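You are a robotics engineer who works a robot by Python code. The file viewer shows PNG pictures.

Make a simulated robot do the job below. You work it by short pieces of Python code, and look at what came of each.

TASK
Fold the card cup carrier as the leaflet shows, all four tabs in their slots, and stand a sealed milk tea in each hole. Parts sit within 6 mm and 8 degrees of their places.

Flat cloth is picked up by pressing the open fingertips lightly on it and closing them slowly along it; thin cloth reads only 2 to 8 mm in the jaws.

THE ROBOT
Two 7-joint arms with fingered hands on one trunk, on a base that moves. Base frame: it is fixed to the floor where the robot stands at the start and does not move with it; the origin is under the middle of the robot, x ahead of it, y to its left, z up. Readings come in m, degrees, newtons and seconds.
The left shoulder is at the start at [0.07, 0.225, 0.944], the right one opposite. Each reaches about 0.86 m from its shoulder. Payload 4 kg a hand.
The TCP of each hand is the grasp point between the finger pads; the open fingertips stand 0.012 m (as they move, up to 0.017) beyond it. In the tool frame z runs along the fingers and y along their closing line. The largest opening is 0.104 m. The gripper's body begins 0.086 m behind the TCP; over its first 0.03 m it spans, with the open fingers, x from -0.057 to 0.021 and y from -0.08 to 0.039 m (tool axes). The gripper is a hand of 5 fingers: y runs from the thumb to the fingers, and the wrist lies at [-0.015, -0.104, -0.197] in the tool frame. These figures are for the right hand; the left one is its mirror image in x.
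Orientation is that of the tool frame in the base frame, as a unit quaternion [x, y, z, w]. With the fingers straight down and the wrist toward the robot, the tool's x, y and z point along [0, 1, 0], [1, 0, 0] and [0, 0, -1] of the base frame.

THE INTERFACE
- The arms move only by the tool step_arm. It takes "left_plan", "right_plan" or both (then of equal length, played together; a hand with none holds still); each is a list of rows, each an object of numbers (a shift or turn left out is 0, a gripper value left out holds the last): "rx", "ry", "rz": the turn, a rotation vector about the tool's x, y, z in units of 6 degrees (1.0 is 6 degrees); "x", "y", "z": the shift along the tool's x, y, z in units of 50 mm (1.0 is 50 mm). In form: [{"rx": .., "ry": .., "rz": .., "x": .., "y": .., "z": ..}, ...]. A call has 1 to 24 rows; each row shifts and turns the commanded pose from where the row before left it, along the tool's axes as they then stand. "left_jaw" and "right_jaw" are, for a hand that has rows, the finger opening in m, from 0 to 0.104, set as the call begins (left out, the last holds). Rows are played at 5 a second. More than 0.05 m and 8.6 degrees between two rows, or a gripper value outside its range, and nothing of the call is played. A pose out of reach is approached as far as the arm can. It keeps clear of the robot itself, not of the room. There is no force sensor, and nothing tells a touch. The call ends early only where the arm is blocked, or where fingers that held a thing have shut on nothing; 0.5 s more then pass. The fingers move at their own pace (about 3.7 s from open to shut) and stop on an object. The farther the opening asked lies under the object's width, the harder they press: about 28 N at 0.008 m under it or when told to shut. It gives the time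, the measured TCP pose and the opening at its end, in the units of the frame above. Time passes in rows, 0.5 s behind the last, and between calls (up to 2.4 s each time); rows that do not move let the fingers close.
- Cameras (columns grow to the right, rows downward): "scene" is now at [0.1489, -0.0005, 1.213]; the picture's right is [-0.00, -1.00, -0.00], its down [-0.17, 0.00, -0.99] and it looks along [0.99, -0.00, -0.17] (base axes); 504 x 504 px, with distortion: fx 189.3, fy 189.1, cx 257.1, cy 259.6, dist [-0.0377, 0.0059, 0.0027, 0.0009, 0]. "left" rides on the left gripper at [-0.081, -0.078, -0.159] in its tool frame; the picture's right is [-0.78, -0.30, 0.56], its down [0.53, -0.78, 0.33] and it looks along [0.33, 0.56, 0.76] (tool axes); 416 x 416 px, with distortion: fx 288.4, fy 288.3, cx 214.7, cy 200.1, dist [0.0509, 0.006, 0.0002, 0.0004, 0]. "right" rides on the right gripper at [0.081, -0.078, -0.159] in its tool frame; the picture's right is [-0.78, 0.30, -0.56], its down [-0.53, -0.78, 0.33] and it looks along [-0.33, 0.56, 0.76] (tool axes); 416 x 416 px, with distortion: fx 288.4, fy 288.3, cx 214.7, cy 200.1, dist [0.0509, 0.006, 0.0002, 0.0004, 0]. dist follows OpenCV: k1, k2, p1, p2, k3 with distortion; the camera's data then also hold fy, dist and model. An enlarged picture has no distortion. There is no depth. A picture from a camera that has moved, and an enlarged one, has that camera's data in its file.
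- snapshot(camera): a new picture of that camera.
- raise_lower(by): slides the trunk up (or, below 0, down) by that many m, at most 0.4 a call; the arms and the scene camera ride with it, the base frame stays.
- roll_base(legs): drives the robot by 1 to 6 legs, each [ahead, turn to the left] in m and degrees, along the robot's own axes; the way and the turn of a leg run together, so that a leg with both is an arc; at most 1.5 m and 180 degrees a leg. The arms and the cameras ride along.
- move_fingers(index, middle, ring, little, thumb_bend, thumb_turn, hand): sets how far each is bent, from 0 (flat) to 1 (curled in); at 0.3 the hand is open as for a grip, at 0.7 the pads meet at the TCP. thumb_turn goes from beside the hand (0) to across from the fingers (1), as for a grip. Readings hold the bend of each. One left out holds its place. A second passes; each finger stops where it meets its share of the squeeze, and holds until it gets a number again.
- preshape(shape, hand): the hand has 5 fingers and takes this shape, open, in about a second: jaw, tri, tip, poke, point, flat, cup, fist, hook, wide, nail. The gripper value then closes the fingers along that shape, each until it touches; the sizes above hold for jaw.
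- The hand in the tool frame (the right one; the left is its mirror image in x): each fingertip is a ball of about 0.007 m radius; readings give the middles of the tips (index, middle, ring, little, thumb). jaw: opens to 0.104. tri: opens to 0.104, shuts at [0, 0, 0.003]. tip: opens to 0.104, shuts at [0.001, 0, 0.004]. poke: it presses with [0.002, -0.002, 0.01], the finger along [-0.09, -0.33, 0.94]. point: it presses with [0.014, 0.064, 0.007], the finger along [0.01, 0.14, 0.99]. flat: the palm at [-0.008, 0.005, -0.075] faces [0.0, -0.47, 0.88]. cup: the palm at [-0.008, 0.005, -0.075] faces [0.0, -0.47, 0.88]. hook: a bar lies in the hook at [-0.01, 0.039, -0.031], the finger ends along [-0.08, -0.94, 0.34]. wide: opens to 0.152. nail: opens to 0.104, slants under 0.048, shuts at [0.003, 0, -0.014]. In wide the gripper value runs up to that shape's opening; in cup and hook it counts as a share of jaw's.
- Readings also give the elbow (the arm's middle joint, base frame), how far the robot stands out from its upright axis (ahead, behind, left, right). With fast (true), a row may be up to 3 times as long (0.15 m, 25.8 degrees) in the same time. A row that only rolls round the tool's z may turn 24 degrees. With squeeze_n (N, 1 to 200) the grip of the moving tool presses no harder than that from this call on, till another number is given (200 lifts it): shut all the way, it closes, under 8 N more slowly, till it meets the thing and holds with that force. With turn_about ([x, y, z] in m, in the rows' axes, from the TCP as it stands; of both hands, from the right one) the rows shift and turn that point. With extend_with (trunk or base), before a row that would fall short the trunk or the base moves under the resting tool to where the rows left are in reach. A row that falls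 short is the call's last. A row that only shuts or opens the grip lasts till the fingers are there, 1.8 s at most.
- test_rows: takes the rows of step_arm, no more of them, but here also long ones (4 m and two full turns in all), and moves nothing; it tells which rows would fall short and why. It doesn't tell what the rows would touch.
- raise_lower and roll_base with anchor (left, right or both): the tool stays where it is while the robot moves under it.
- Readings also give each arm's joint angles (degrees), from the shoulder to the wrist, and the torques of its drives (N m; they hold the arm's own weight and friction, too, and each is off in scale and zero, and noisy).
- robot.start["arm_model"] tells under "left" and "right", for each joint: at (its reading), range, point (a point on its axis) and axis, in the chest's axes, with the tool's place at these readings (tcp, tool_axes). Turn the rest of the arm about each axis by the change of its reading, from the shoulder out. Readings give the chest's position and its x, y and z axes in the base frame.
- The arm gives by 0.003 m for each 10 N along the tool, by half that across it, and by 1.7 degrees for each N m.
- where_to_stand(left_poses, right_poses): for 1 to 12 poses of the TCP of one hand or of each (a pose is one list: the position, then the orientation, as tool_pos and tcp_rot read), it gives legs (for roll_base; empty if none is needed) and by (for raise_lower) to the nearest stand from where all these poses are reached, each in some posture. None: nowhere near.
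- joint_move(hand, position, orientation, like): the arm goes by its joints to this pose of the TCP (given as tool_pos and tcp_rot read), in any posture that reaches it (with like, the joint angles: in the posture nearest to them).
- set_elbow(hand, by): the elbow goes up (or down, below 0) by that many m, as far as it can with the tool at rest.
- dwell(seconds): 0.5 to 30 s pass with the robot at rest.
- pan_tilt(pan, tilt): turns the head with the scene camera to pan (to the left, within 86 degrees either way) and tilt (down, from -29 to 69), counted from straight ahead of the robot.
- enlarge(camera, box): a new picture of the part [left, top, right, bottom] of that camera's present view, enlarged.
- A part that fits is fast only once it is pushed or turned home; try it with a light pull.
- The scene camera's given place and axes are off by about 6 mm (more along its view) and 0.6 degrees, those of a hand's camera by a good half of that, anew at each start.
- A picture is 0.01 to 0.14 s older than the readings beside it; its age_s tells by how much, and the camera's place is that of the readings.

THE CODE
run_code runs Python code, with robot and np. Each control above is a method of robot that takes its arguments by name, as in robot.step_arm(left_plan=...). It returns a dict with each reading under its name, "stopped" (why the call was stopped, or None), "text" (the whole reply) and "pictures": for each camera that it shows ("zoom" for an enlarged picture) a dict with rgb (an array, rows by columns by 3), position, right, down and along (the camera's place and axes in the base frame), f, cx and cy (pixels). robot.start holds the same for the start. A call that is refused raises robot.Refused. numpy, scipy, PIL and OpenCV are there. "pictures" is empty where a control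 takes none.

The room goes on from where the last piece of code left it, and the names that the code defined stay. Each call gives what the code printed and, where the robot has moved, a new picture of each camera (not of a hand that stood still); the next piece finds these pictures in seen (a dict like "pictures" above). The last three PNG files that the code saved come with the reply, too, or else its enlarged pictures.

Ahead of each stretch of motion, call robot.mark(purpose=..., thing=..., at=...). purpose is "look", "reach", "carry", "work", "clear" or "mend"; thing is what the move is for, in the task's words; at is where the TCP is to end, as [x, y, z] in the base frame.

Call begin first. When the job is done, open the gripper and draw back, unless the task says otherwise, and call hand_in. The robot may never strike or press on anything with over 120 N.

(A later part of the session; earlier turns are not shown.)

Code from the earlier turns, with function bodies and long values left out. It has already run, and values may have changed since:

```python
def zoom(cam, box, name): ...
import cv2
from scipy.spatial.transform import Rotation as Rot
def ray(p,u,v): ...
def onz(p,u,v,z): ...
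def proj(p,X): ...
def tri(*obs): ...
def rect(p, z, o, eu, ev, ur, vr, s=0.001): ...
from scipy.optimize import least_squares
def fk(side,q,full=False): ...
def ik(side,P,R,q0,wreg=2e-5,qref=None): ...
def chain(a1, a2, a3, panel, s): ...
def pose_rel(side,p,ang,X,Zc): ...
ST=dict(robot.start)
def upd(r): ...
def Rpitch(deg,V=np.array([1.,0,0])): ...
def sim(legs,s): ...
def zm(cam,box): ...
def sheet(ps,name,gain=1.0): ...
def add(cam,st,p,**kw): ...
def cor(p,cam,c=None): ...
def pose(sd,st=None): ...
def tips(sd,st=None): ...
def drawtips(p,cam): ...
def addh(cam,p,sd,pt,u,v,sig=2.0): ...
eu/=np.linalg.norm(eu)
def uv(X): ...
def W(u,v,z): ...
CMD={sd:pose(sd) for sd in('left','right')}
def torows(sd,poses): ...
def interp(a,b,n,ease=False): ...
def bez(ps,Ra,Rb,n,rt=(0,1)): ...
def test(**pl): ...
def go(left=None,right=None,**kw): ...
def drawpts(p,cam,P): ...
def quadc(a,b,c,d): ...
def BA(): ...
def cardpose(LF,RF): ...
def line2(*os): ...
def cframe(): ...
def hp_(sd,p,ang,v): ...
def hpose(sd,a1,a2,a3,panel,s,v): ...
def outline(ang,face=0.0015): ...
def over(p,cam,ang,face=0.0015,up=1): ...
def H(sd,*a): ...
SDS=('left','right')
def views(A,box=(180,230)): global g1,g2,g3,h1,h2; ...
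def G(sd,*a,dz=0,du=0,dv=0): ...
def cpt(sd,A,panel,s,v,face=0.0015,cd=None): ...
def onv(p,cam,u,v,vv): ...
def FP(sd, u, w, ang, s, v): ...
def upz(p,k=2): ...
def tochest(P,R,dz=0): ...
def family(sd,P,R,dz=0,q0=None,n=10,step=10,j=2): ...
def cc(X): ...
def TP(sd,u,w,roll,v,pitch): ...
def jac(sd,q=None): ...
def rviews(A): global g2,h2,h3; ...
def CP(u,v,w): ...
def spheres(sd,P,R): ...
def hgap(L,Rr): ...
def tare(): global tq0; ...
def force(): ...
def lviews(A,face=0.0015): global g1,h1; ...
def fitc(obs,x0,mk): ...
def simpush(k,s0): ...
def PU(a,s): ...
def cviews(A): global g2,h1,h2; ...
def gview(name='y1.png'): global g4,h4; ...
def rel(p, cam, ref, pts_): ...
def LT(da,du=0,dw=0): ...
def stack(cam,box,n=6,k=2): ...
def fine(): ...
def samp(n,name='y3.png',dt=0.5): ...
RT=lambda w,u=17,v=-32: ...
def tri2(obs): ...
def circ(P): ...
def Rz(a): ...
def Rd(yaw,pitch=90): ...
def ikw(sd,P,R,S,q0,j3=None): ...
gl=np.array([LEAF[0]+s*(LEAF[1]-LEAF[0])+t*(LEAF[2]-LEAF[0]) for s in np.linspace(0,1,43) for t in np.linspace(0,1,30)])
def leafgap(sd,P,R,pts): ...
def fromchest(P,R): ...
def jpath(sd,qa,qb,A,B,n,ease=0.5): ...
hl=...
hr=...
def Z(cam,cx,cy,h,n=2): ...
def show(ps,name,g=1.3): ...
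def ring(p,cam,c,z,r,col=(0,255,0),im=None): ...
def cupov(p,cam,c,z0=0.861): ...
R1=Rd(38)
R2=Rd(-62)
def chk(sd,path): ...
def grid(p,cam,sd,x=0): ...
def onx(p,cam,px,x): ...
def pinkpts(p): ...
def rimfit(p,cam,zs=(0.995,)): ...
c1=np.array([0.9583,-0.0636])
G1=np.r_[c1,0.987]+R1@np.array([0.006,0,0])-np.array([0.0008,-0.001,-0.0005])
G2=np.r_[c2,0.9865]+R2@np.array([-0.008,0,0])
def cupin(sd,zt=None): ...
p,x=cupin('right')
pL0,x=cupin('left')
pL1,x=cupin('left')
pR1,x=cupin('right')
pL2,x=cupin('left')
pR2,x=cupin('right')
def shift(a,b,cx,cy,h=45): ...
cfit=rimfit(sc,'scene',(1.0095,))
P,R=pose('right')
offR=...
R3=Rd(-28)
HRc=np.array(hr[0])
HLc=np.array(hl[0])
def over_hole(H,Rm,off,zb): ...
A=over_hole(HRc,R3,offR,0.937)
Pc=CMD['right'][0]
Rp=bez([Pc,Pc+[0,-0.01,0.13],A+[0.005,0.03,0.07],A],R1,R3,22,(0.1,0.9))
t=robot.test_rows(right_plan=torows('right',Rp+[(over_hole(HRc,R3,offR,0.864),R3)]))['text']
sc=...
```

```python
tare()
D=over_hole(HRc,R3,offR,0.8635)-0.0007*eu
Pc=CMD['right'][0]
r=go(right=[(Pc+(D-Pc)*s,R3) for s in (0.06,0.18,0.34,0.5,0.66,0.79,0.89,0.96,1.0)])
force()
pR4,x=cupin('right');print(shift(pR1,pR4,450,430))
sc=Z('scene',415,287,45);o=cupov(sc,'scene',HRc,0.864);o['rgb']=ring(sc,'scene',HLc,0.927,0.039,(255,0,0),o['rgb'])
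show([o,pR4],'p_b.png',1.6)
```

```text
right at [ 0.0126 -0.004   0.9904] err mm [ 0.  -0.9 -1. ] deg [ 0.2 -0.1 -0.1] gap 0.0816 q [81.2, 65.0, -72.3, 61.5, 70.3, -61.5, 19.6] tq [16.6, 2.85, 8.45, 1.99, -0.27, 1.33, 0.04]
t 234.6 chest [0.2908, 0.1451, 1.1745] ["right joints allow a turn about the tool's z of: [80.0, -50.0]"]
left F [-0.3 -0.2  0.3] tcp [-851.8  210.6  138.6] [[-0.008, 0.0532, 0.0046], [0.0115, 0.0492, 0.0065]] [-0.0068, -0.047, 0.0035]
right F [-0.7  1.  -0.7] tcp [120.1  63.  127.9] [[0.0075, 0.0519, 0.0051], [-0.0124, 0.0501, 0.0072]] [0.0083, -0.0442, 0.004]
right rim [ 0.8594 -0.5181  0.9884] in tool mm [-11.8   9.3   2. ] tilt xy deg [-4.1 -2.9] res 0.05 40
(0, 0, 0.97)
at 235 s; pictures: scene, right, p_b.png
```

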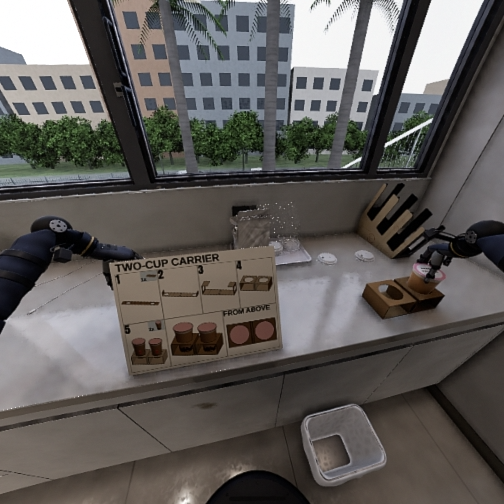

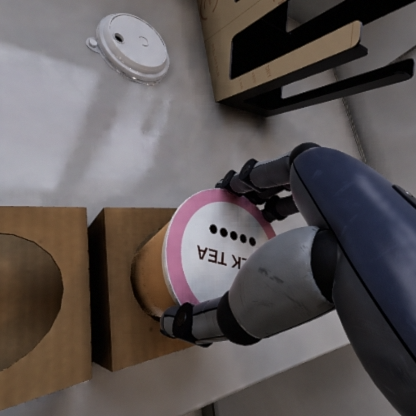

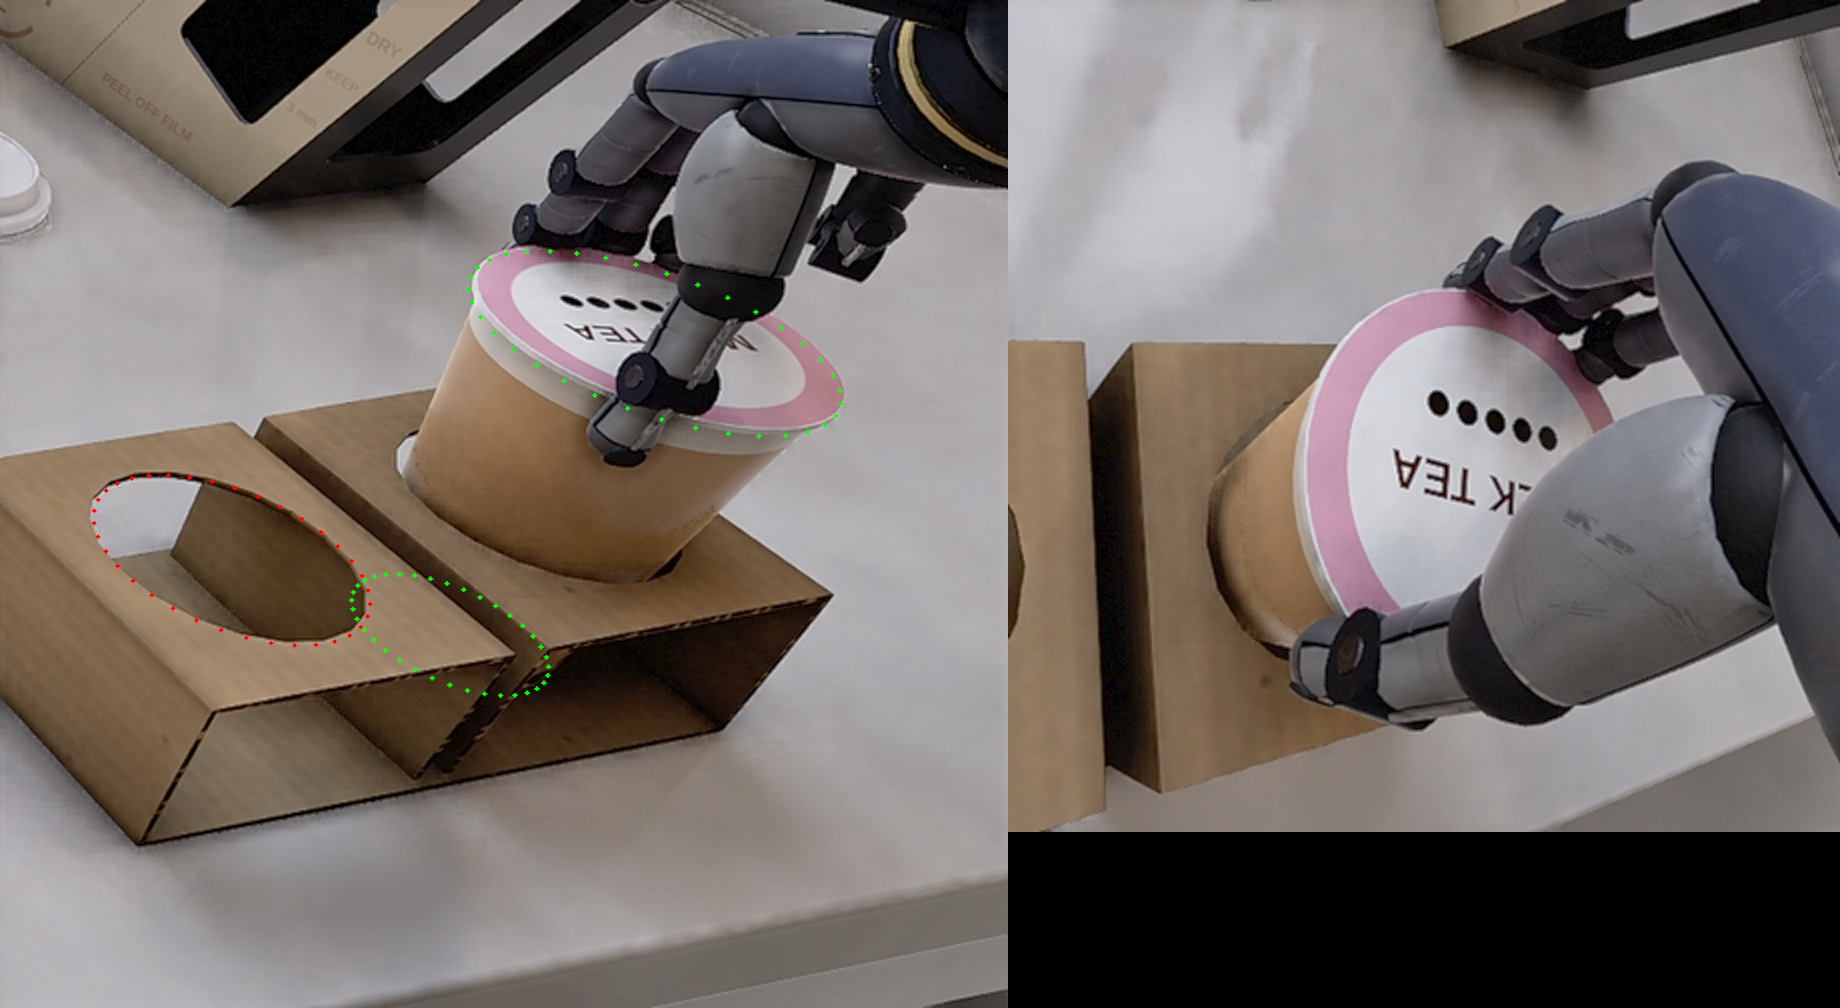

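```python
r=go(right=[(D-[0,0,0.0017],R3)]);force()
robot.mark(purpose='clear',thing='first sealed milk tea',at=(D+[0,0,0.1]).tolist())
r=upd(robot.move_fingers(index=0.22,middle=0.22,ring=0.22,thumb_bend=0.22,hand='right'));print(ST['right_bend'],ST['right_fingertips'],ST['right_finger_gap'])
if ST['right_finger_gap']>0.108:
    r=upd(robot.raise_lower(by=0.10));print(r['stopped'],ST['chest position'],ST['left_elbow'],ST['left_joint angles'])
    for sd in SDS: CMD[sd]=(CMD[sd][0]+[0,0,0.1],CMD[sd][1]);print(sd,(pose(sd)[0]-CMD[sd][0]).round(4))
pL3,x=cupin('left');print(shift(pL1,pL3,440,430),shift(pL1,pL3,655,590,30))
sc=Z('scene',400,305,48);o=cupov(sc,'scene',HRc,0.864);o['rgb']=ring(sc,'scene',HLc,0.927,0.039,(255,0,0),o['rgb'])
show([o,pL3],'p_c.png',1.6)
```

```text
right at [ 0.0136 -0.0044  0.9895] err mm [ 1.  -1.4 -0.2] deg [ 0.  0. -0.] gap 0.0816 q [81.0, 65.2, -72.3, 61.8, 70.3, -61.3, 19.7] tq [15.28, 3.17, 7.35, 1.48, -0.31, 1.04, 0.0]
t 235.1 chest [0.2898, 0.1464, 1.1734] ["right joints allow a turn about the tool's z of: [80.0, -50.0]"]
left F [ 0.2 -0.1 -0.2] tcp [-852.2  210.4  138.7] [[-0.008, 0.0532, 0.0046], [0.0115, 0.0492, 0.0065]] [-0.0068, -0.047, 0.0035]
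right F [-1.2  1.3  1.8] tcp [121.1  62.5 127. ] [[0.0075, 0.0519, 0.0051], [-0.0124, 0.0501, 0.0072]] [0.0083, -0.0442, 0.004]
[0.22, 0.22, 0.22, 0.96, 0.37, 0.99] [[0.0082, 0.07, -0.0023], [-0.011, 0.0734, 0.002], [-0.0294, 0.0716, -0.0034], [-0.0357, -0.0078, -0.0615], [-0.0031, -0.0646, -0.0011]] 0.1203
None [0.2902, 0.1455, 1.2731] [0.5974, 0.603, 1.2022] [64.6, 55.0, -40.1, 68.3, 93.7, -86.3, -48.9]
left [-0.0008 -0.0001  0.0008]
right [-0.0009 -0.0007 -0.0018]
left rim [0.9295 0.4804 1.1087] in tool mm [ 3.  -1.  -7.4] tilt xy deg [-1.8 -4.5] res 0.09 38
(0, -1, 0.99) (-12, -5, 0.28)
at 239 s; pictures: scene, right, left, p_c.png
```

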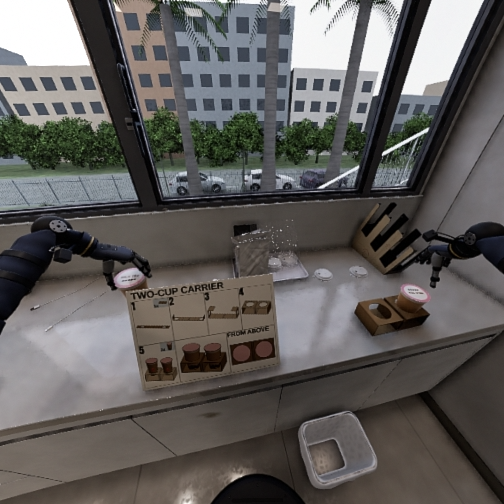

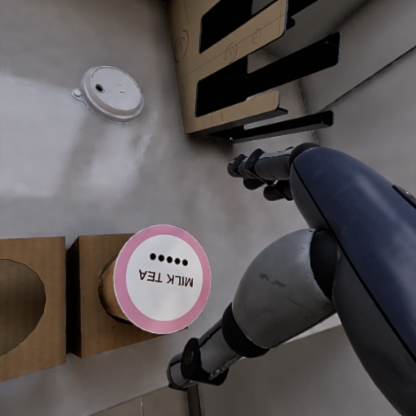

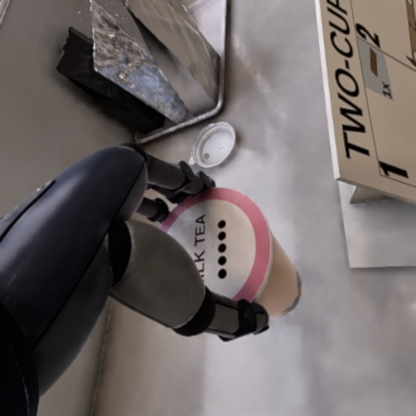

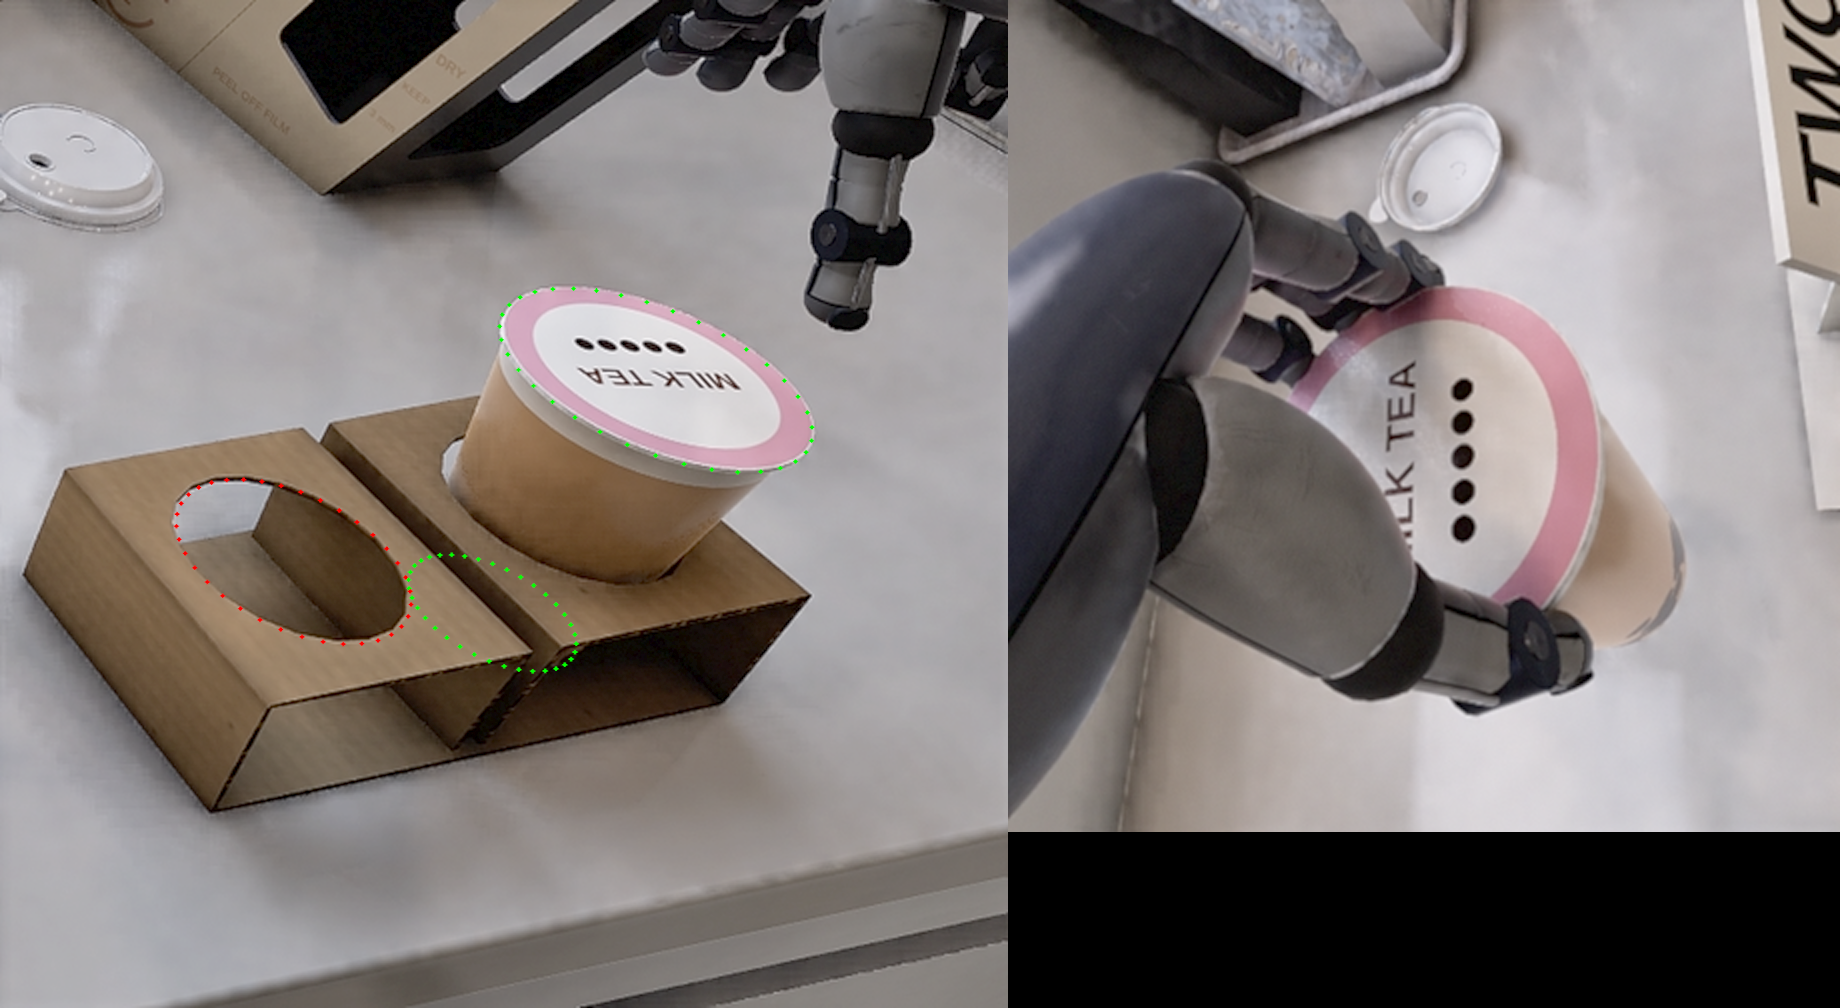

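```python
Pl=CMD['left'][0];Le=(np.array([0.935,0.475,1.21]),Rd(12))
n=18
Lp=bez([Pl,Pl+[0.004,0,0.06],Le[0]],R2,Le[1],n,(0.1,1))
Re=fromchest(np.array([0.40,-0.27,-0.08]),Rd(5))
Pr=CMD['right'][0]
Rp=bez([Pr,Pr+[-0.05,0.06,0.07],Re[0]],R3,Re[1],n)
chk('left',Lp);chk('right',Rp)
t=robot.test_rows(left_plan=torows('left',Lp),right_plan=torows('right',Rp))['text'];print(t[:100])
def sweep(dth):
    P,R=pose('left');pts=np.array([fromchest(p,np.eye(3))[0] for p in fk('left',np.array(ST['left_joint angles']),True)[2]]);c=np.r_[ST['robot x, y, heading'][:2],0];out=[]
    for a in np.arange(0,dth-1,-5):
        Q=Rz(a);P2=Q@(P-c)+c;cg=min(np.linalg.norm(gl-(P2+[0,0,0.006-h]),axis=1).min()-rr for h,rr in((0,0.047),(0.04,0.042),(0.08,0.04),(0.134,0.038)))
        out.append((int(a),leafgap('left',P2,Q@R,(pts-c)@Q.T+c),int(cg*1000),P2[:2].round(2).tolist()))
    return out
if t.startswith('every row'):
    robot.mark(purpose='carry',thing='second sealed milk tea to the left hole',at=[float(HLc[0]),float(HLc[1]),0.99])
    r=go(left=Lp,right=Rp)
    print(ST['left_elbow'],ST['right_elbow']);print(*sweep(-55),sep='\n')
    pL3,x=cupin('left');print(shift(pL1,pL3,440,430))
```

```text
left [(77, 7), (78, 7), (77, 7), (76, 7), (77, 7), (75, 11), (71, 11), (68, 11), (65, 11), (64, 11), (64, 11), (65, 11), (66, 11), (69, 11), (72, 11), (75, 11), (78, 11), (80, 11)] [ 76.  56. -45.  91.  55. -96.  38.] 0.0
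right [(412, 0), (407, 0), (401, 0), (394, 0), (386, 0), (378, 0), (370, 0), (363, 0), (358, 0), (354, 0), (333, 9), (312, 9), (293, 9), (276, 9), (262, 9), (251, 9), (241, 9), (234, 9)] [ 93.  79. -65. 138.  82. -87.  54.] 0.0
every row is in reach
left fingertips at the last pose, as now bent (base frame): [[0.988, 0.477, 1.
left at [-0.9562  0.1462  1.2111] err mm [1.2 0.4 1.1] deg [ 0.  -0.   0.2] gap 0.0856 q [75.8, 55.5, -44.4, 91.2, 54.6, -96.1, 38.2] tq [15.99, 2.09, 8.96, 3.37, -1.0, 1.0, 0.1]
right at [-0.3373 -0.1773  1.1926] err mm [ 0.8 -0.4 -0.2] deg [-0.2 -0.1  0.1] gap 0.1203 q [92.5, 79.8, -63.7, 138.7, 81.8, -86.7, 53.6] tq [6.93, -0.3, 5.3, -2.31, -0.56, 0.47, -0.04]
t 243.3 chest [0.2898, 0.1459, 1.2731] ["left joints allow a turn about the tool's z of: [110.0, -110.0]", "right joints allow a turn about the tool's z of: [130.0, -220.0]"]
[0.6066, 0.6026, 1.2373] [0.3737, -0.4109, 1.2838]
(0, (81, 11), 58, [0.94, 0.47])
(-5, (88, 11), 77, [0.96, 0.42])
(-10, (96, 11), 94, [0.98, 0.36])
(-15, (103, 11), 105, [1.0, 0.29])
(-20, (100, 15), 110, [1.01, 0.23])
(-25, (85, 15), 110, [1.01, 0.17])
(-30, (75, 15), 104, [1.01, 0.1])
(-35, (70, 15), 93, [1.0, 0.04])
(-40, (66, 15), 91, [0.99, -0.02])
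(-45, (65, 15), 112, [0.98, -0.08])
(-50, (65, 15), 148, [0.95, -0.14])
(-55, (65, 15), 193, [0.92, -0.2])
left rim [0.934  0.4783 1.2128] in tool mm [ 4.7 -0.5 -1.7] tilt xy deg [ 0.9 -4.2] res 0.03 45
(0, -1, 0.98)
at 243 s; pictures: scene, right, left, 610_zoom.png
```

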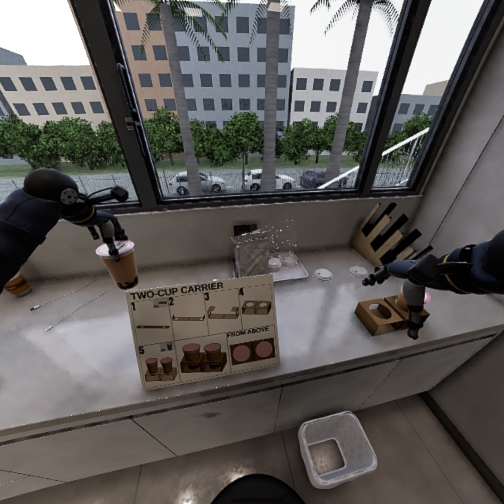

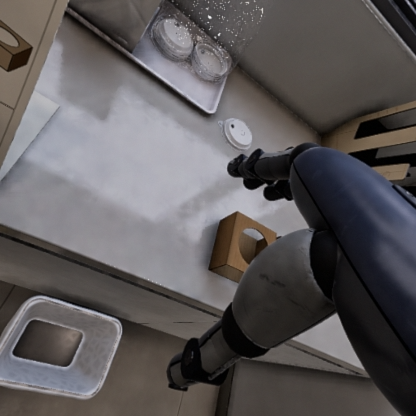

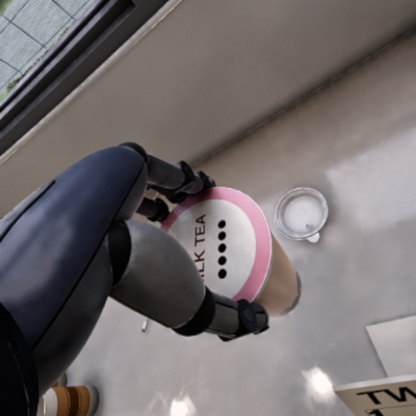

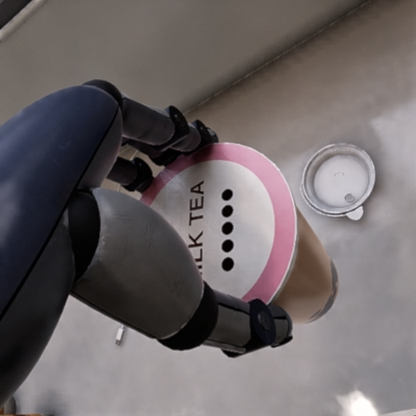

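```python
for hd in (-48,-52,-56):
    for y in (-38,-30):
        qq,e,pts=ikw('left',np.r_[HLc,0.992],Rd(y),(0.288,0.144,hd,1.273),[75,10,-65,45,55,-70,40]);print(hd,y,qq.round(),round(e,4),pts[3].round(2),leafgap('left',np.r_[HLc,0.992],Rd(y),pts))
sA=Z('scene',120,262,36);PA=pose('left')
r=upd(robot.roll_base(legs=[[0,-49]]))
print(r['stopped'],[l for l in r['text'].split('\n') if l.split(':')[0] not in robot.start],ST['robot x, y, heading'],ST['chest position'],ST['left_elbow'])
for sd in SDS: CMD[sd]=pose(sd);print(sd,CMD[sd][0])
pL3,x=cupin('left');print(shift(pL1,pL3,440,430),ST['left_fingertips'])
sB=Z('scene',120,262,36);PB=pose('left');show([sB,pL3],'q_a.png',1.5)
```

```text
-48 -38 [ 77.  -1. -73.  33.  41. -62.  50.] 0.0 [ 0.7  -0.01  1.21] (143, 15)
-48 -30 [ 78.  -4. -74.  29.  40. -65.  57.] 0.0 [ 0.69 -0.03  1.21] (161, 15)
-52 -38 [ 75.   8. -72.  44.  40. -66.  54.] 0.0 [ 0.73 -0.01  1.2 ] (114, 15)
-52 -30 [ 76.   5. -73.  41.  37. -69.  61.] 0.0 [ 0.72 -0.02  1.2 ] (128, 15)
-56 -38 [ 74.  16. -71.  52.  38. -69.  57.] 0.0 [ 0.75 -0.01  1.19] (93, 15)
-56 -30 [ 74.  14. -72.  50.  36. -73.  64.] 0.0 [ 0.74 -0.02  1.19] (105, 15)
None [] [0.2918, 0.1483, -55.0] [0.2903, 0.1455, 1.2731] [0.8425, 0.2076, 1.2404]
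left [ 0.9626 -0.123   1.209 ]
right [ 0.2961 -0.3385  1.1918]
left rim [ 0.9651 -0.1207  1.2165] in tool mm [ 3.3  0.6 -7.5] tilt xy deg [-1.1 -6.2] res 0.07 42
(0, -1, 0.95) [[-0.008, 0.0532, 0.0046], [0.0115, 0.0492, 0.0065], [0.03, 0.0423, 0.0033], [0.0358, -0.0083, -0.0622], [-0.0068, -0.047, 0.0035]]
at 246 s; pictures: scene, right, left, q_a.png
```

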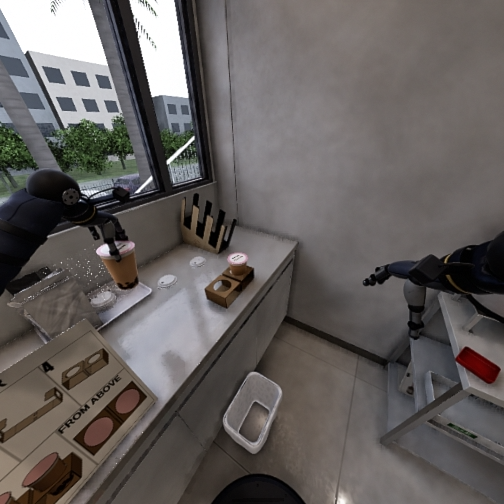

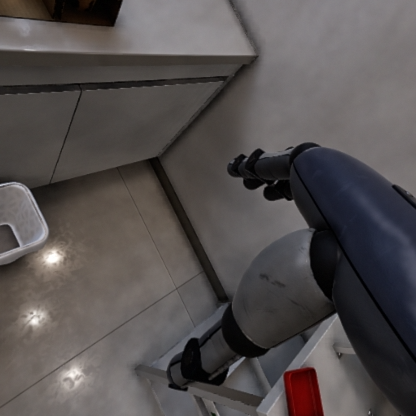

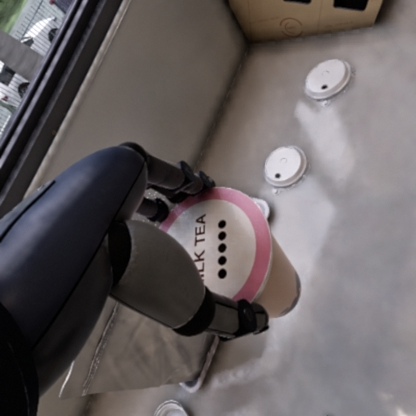

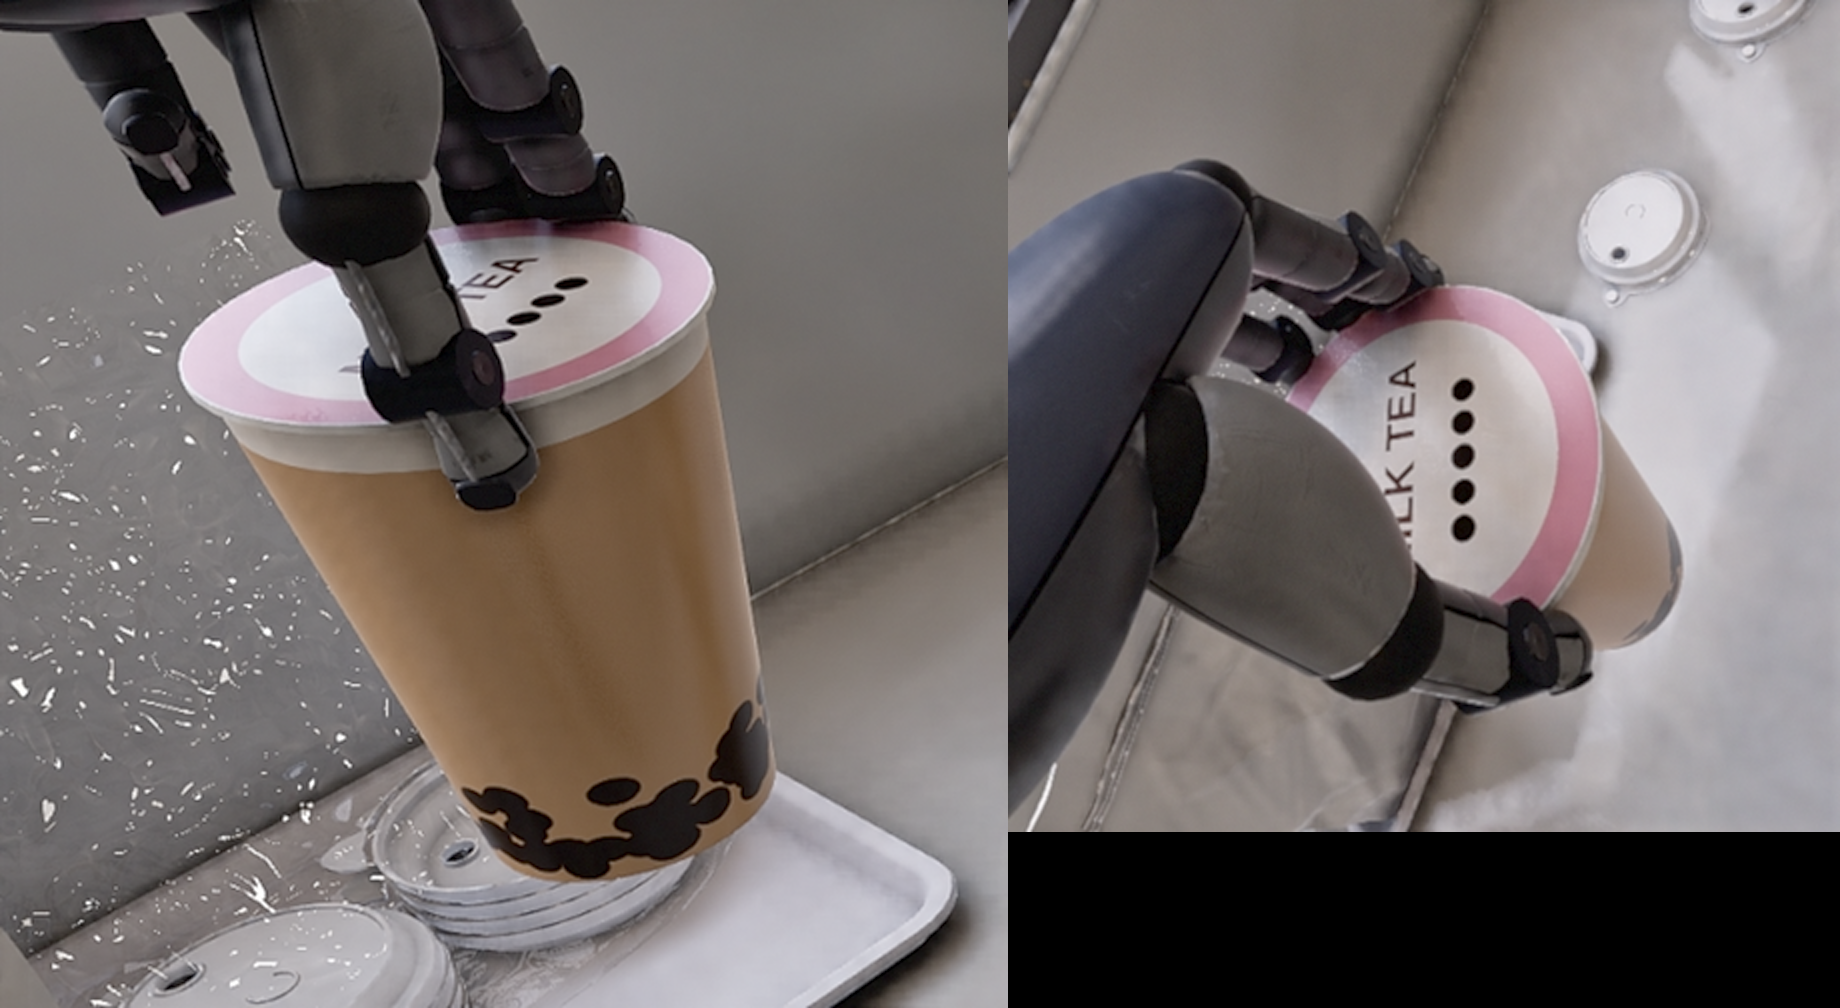

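```python
obs=[(sB,'scene',0,[(180,362),(200,320),(255,283),(310,260),(450,228),(550,218),(640,225),(700,250),(714,280),(690,325),(620,367),(520,402),(340,424),(250,420),(195,395)]),
(sB,'scene',1,[(500,858),(530,876),(580,881),(640,873),(700,852),(750,820),(774,785)]),
(pL3,'left',0,[(282,398),(320,352),(380,303),(445,286),(510,302),(560,345),(588,410),(590,480),(570,545),(540,590)]),
(pL3,'left',1,[(665,525),(675,565),(668,600),(645,630),(615,646)])]
def fitcup(obs,x0):
    def f(x):
        n=np.array([x[3],x[4],1.]);n/=np.linalg.norm(n);res=[]
        for p,cam,k,pts in obs:
            q=cor(p,cam);c=x[:3]-k*0.134*n+(x[5:8] if cam=='scene' else 0);o=np.array(q['position']);D=np.array([ray(q,*a)[1] for a in pts]);X=o+D*(((c-o)@n)/(D@n))[:,None]
            res+=list((np.linalg.norm(X-c,axis=1)-(0.029 if k else 0.047))*1000)
        return np.r_[res,x[5:8]*300]
    s=least_squares(f,np.r_[x0,0,0,0,0,0],x_scale=[.001]*3+[.01]*2+[.001]*3);print(s.x.round(4),np.abs(s.fun).max().round(1));return s.x
x=fitcup(obs,PB[0]);P,R=PB
nL=R.T@np.array([x[3],x[4],1]);nL/=np.linalg.norm(nL);offL=R.T@(x[:3]-P);print(offL.round(4),nL.round(3))
sc=Z('scene',229,282,34);o=cupov(sc,'scene',HRc,0.864);o['rgb']=ring(sc,'scene',HLc,0.927,0.039,(255,0,0),o['rgb']);show([o],'q_b.png',1.5)
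Rb=Rd(-35);nw=Rb@nL;ax=np.cross(nw,[0,0,1]);R4=Rot.from_rotvec(ax/np.linalg.norm(ax)*np.arcsin(np.linalg.norm(ax))).as_matrix()@Rb
A=over_hole(HLc,R4,offL,0.939);Pc=CMD['left'][0]
Lp=bez([Pc,Pc+[-0.08,-0.16,0],A+[0,0.005,0.1],A],CMD['left'][1],R4,17,(0,0.8))
print([(round(float(p[0][1]),3),round(float(p[0][2]-0.128),3)) for p in Lp]);D=over_hole(HLc,R4,offL,0.864);chk('left',Lp+[(D,R4)])
print(robot.test_rows(left_plan=torows('left',Lp+[(D,R4)]))['text'][:30])
print([round(float(np.linalg.norm((D+R4@np.array(t))[:2]-HRc)-0.047-0.008),3) for t in([-0.008,0.07,0],[0.011,0.074,0],[0.003,-0.066,0])])
```

```text
[ 0.9666 -0.1203  1.2134 -0.0276 -0.0908 -0.0037  0.0016  0.002 ] 1.4
[ 0.0046  0.0016 -0.0044] [-0.088  0.03  -0.996]
[(-0.134, 1.081), (-0.148, 1.081), (-0.165, 1.08), (-0.184, 1.079), (-0.205, 1.077), (-0.227, 1.074), (-0.25, 1.07), (-0.273, 1.064), (-0.297, 1.057), (-0.319, 1.047), (-0.34, 1.035), (-0.358, 1.021), (-0.373, 1.004), (-0.384, 0.986), (-0.39, 0.969), (-0.393, 0.953), (-0.394, 0.941)]
left [(63, 15), (63, 15), (64, 15), (64, 15), (66, 15), (68, 15), (71, 15), (74, 15), (79, 15), (83, 15), (88, 15), (92, 15), (95, 15), (97, 15), (97, 15), (96, 15), (94, 15), (83, 15)] [ 69.  14. -61.  55.  30. -70.  59.] 0.0
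every row is in reach
left fin
[0.026, 0.044, 0.117]
at 246 s; pictures: scene, q_b.png
```

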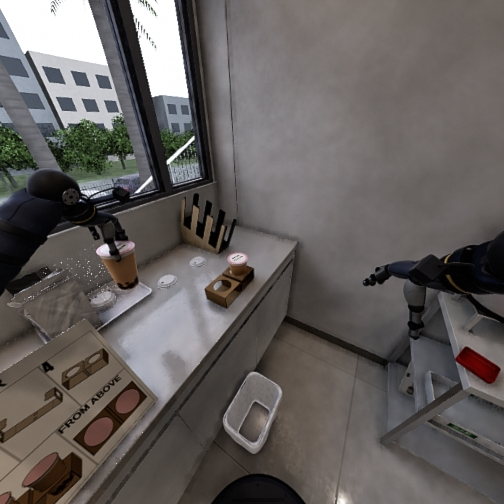

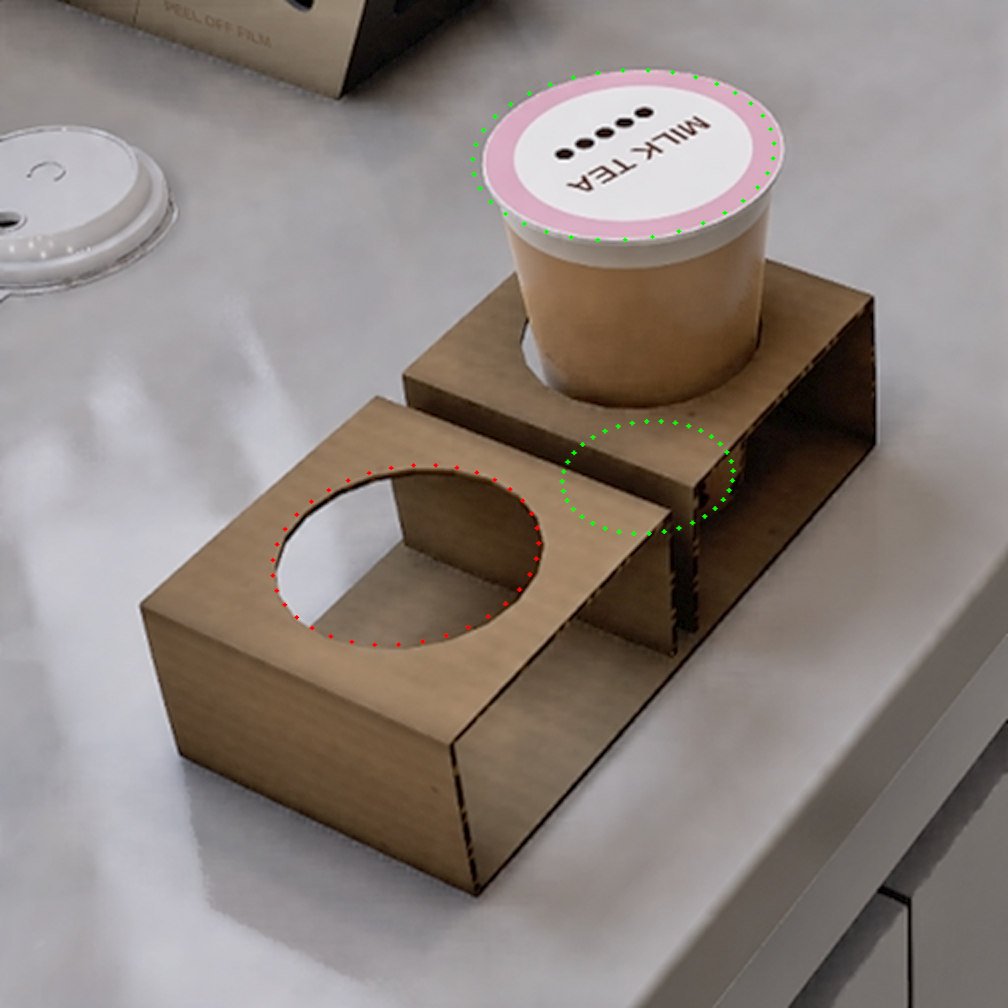

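```python
r=go(left=Lp)
pL4,x=cupin('left');print(shift(pL1,pL4,440,430))
sc=Z('scene',226,272,38);o=cupov(sc,'scene',HLc,0.939);o['rgb']=ring(sc,'scene',HLc,0.927,0.039,(255,0,0),o['rgb'])
hc=Z('left',265,265,95);o2=cupov(hc,'left',HLc,0.939);o2['rgb']=ring(hc,'left',HLc,0.927,0.039,(255,0,0),o2['rgb'])
show([o,o2],'q_c.png',1.6)
```

```text
left at [-0.0979 -0.0131  1.0696] err mm [-0.5  0.5  0.6] deg [-0.2 -0.1  0. ] gap 0.0855 q [73.9, 14.9, -57.7, 58.3, 32.1, -77.8, 56.5] tq [23.21, 0.37, 7.42, 5.49, -1.09, 0.81, 0.09]
t 250.0 chest [0.2902, 0.146, 1.2738] ["left joints allow a turn about the tool's z of: [80.0, -40.0]"]
left rim [ 0.7879 -0.413   1.1495] in tool mm [-52.3 -28.8 -76.6] tilt xy deg [ 31.  -12.5] res 0.21 35
(1, -1, 0.92)
at 250 s; pictures: scene, left, q_c.png
```

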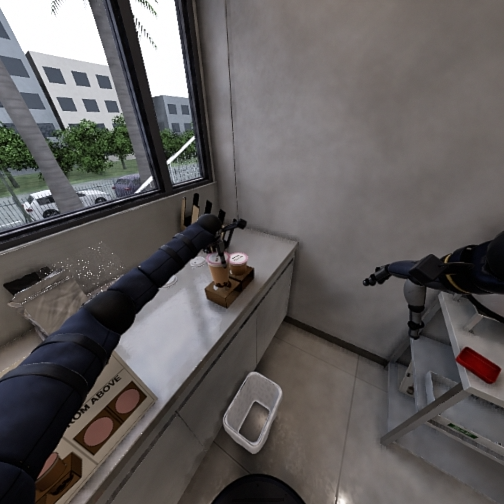

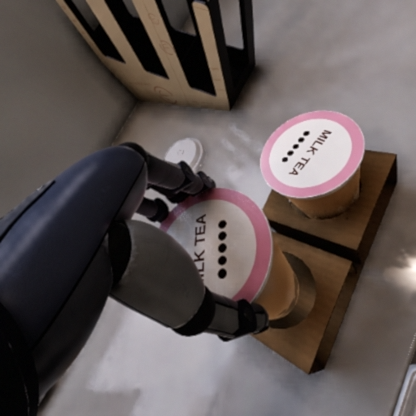

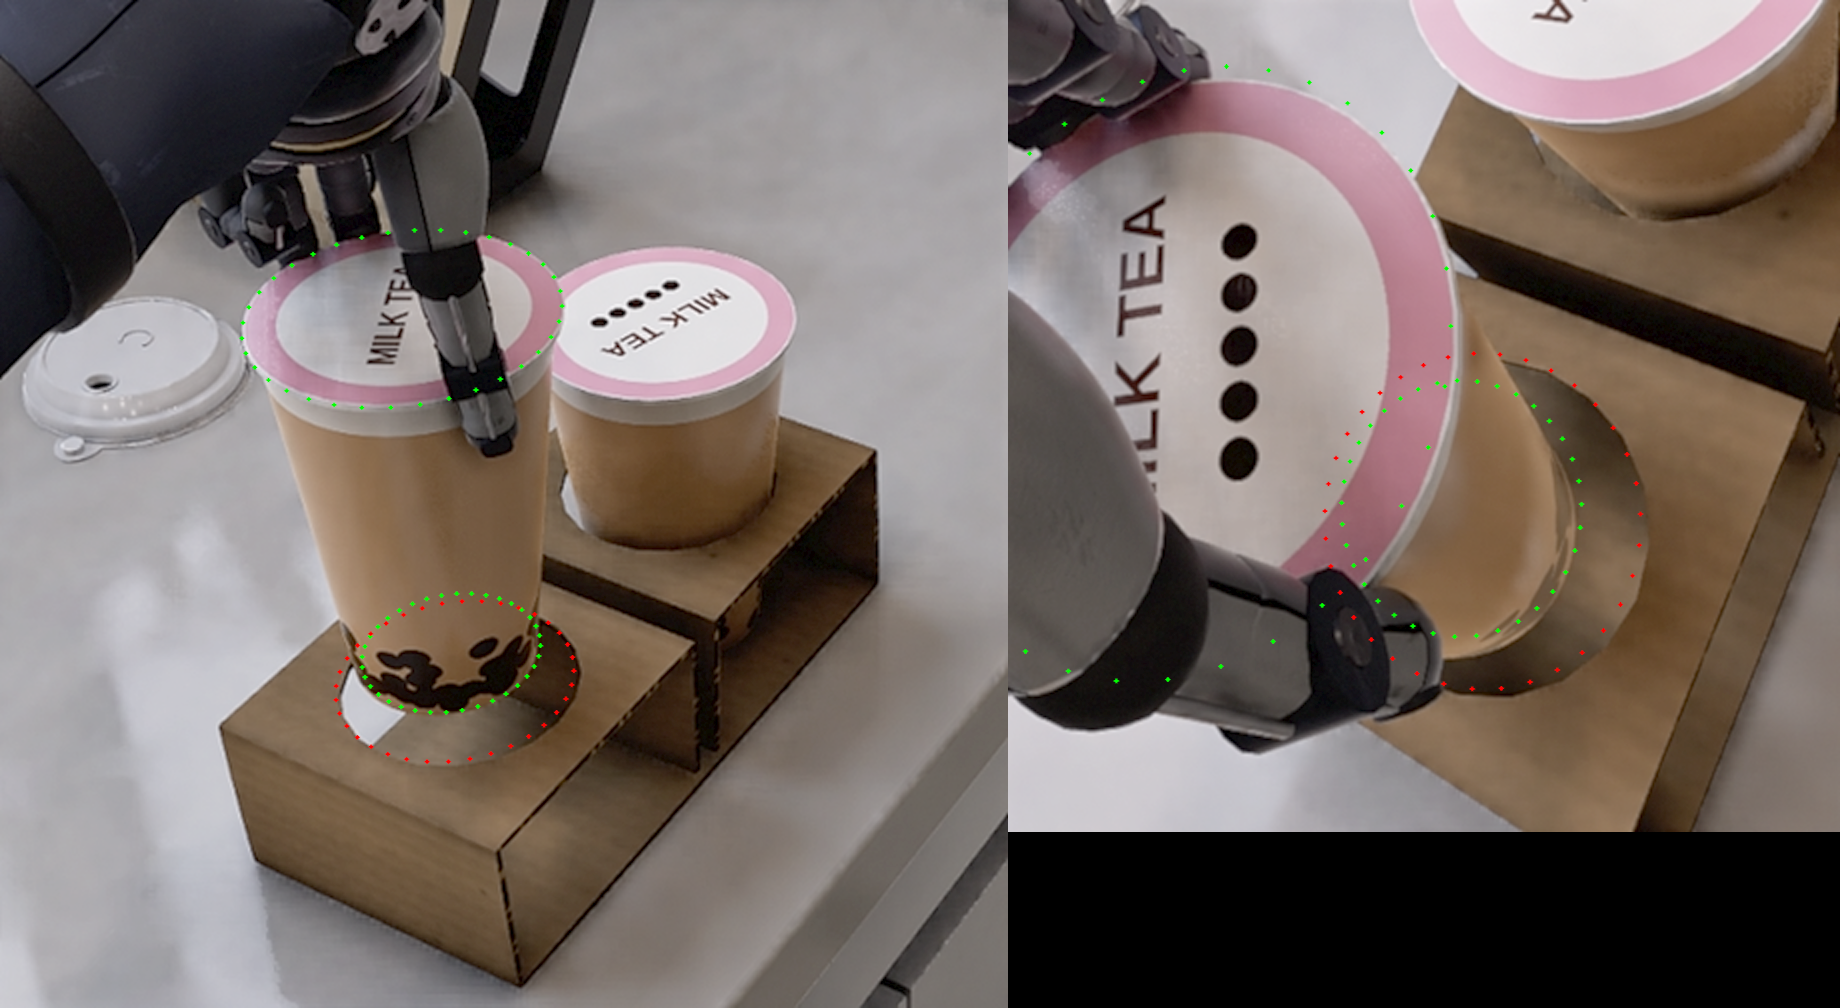

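```python
def cfix(p,cam,pts,z,r):
    P=np.array([onz(cor(p,cam),*a,z) for a in pts])[:,:2];s=least_squares(lambda c:np.linalg.norm(P-c,axis=1)-r,HLc,x_scale=0.001);return ((s.x-HLc)*1000).round(1)
hs_=cfix(sc,'scene',[(339,700),(352,735),(390,758),(440,765),(500,753),(550,725),(579,678),(572,643),(545,619)],0.927,0.039)
bs_=cfix(sc,'scene',[(358,672),(375,697),(410,710),(450,711),(490,700),(520,680),(535,655)],0.9395,0.029)
hh_=cfix(hc,'left',[(500,363),(560,380),(610,430),(638,510),(637,580),(605,645),(555,685),(495,696),(440,693)],0.927,0.039)
bh_=cfix(hc,'left',[(560,480),(568,530),(560,580),(535,620),(500,647),(460,658)],0.9395,0.029)
print(hs_,bs_,hh_,bh_);dd=((hs_-bs_)+(hh_-bh_))/2000;print(dd)
dd=np.clip(dd*0.8,-0.003,0.003)
tare();D2=D+np.r_[dd,-0.0012];Pc=CMD['left'][0]
r=go(left=[(np.r_[Pc[:2]+(D2-Pc)[:2]*min(1,3*s),Pc[2]+(D2-Pc)[2]*s],R4) for s in (0.06,0.18,0.34,0.5,0.66,0.79,0.89,0.96,1.0)])
force();pL5=Z('left',208,235,150,1);print(shift(pL1,pL5,440,430))
sc=Z('scene',226,278,36);o=cupov(sc,'scene',HLc,0.864);o['rgb']=ring(sc,'scene',HLc,0.927,0.039,(255,0,0),o['rgb'])
show([o,pL5],'q_d.png',1.6)
```

```text
[-2.1  0.3] [0.5 1.3] [-2.9  0.7] [-1.6  4.6]
[-0.0019 -0.0024]
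left at [-0.0954 -0.0166  0.9928] err mm [ 0.1 -1.3 -0. ] deg [-0.2 -0.1  0. ] gap 0.0855 q [68.2, 13.9, -60.3, 54.9, 29.2, -69.9, 59.2] tq [22.99, 0.05, 6.98, 5.95, -1.06, 0.76, 0.08]
t 252.3 chest [0.2894, 0.146, 1.2751] ["left joints allow a turn about the tool's z of: [70.0, -40.0]"]
left F [0.3 0.5 0. ] tcp [ 12.1  50.9 130.3] [[-0.008, 0.0532, 0.0046], [0.0115, 0.0492, 0.0065]] [-0.0068, -0.047, 0.0035]
right F [-0.1 -0.4  0.4] tcp [ -89.5 -482.1  329.9] [[0.0082, 0.07, -0.0023], [-0.011, 0.0734, 0.002]] [-0.0033, -0.0649, -0.0006]
(1, -1, 0.94)
at 252 s; pictures: scene, left, q_d.png
```

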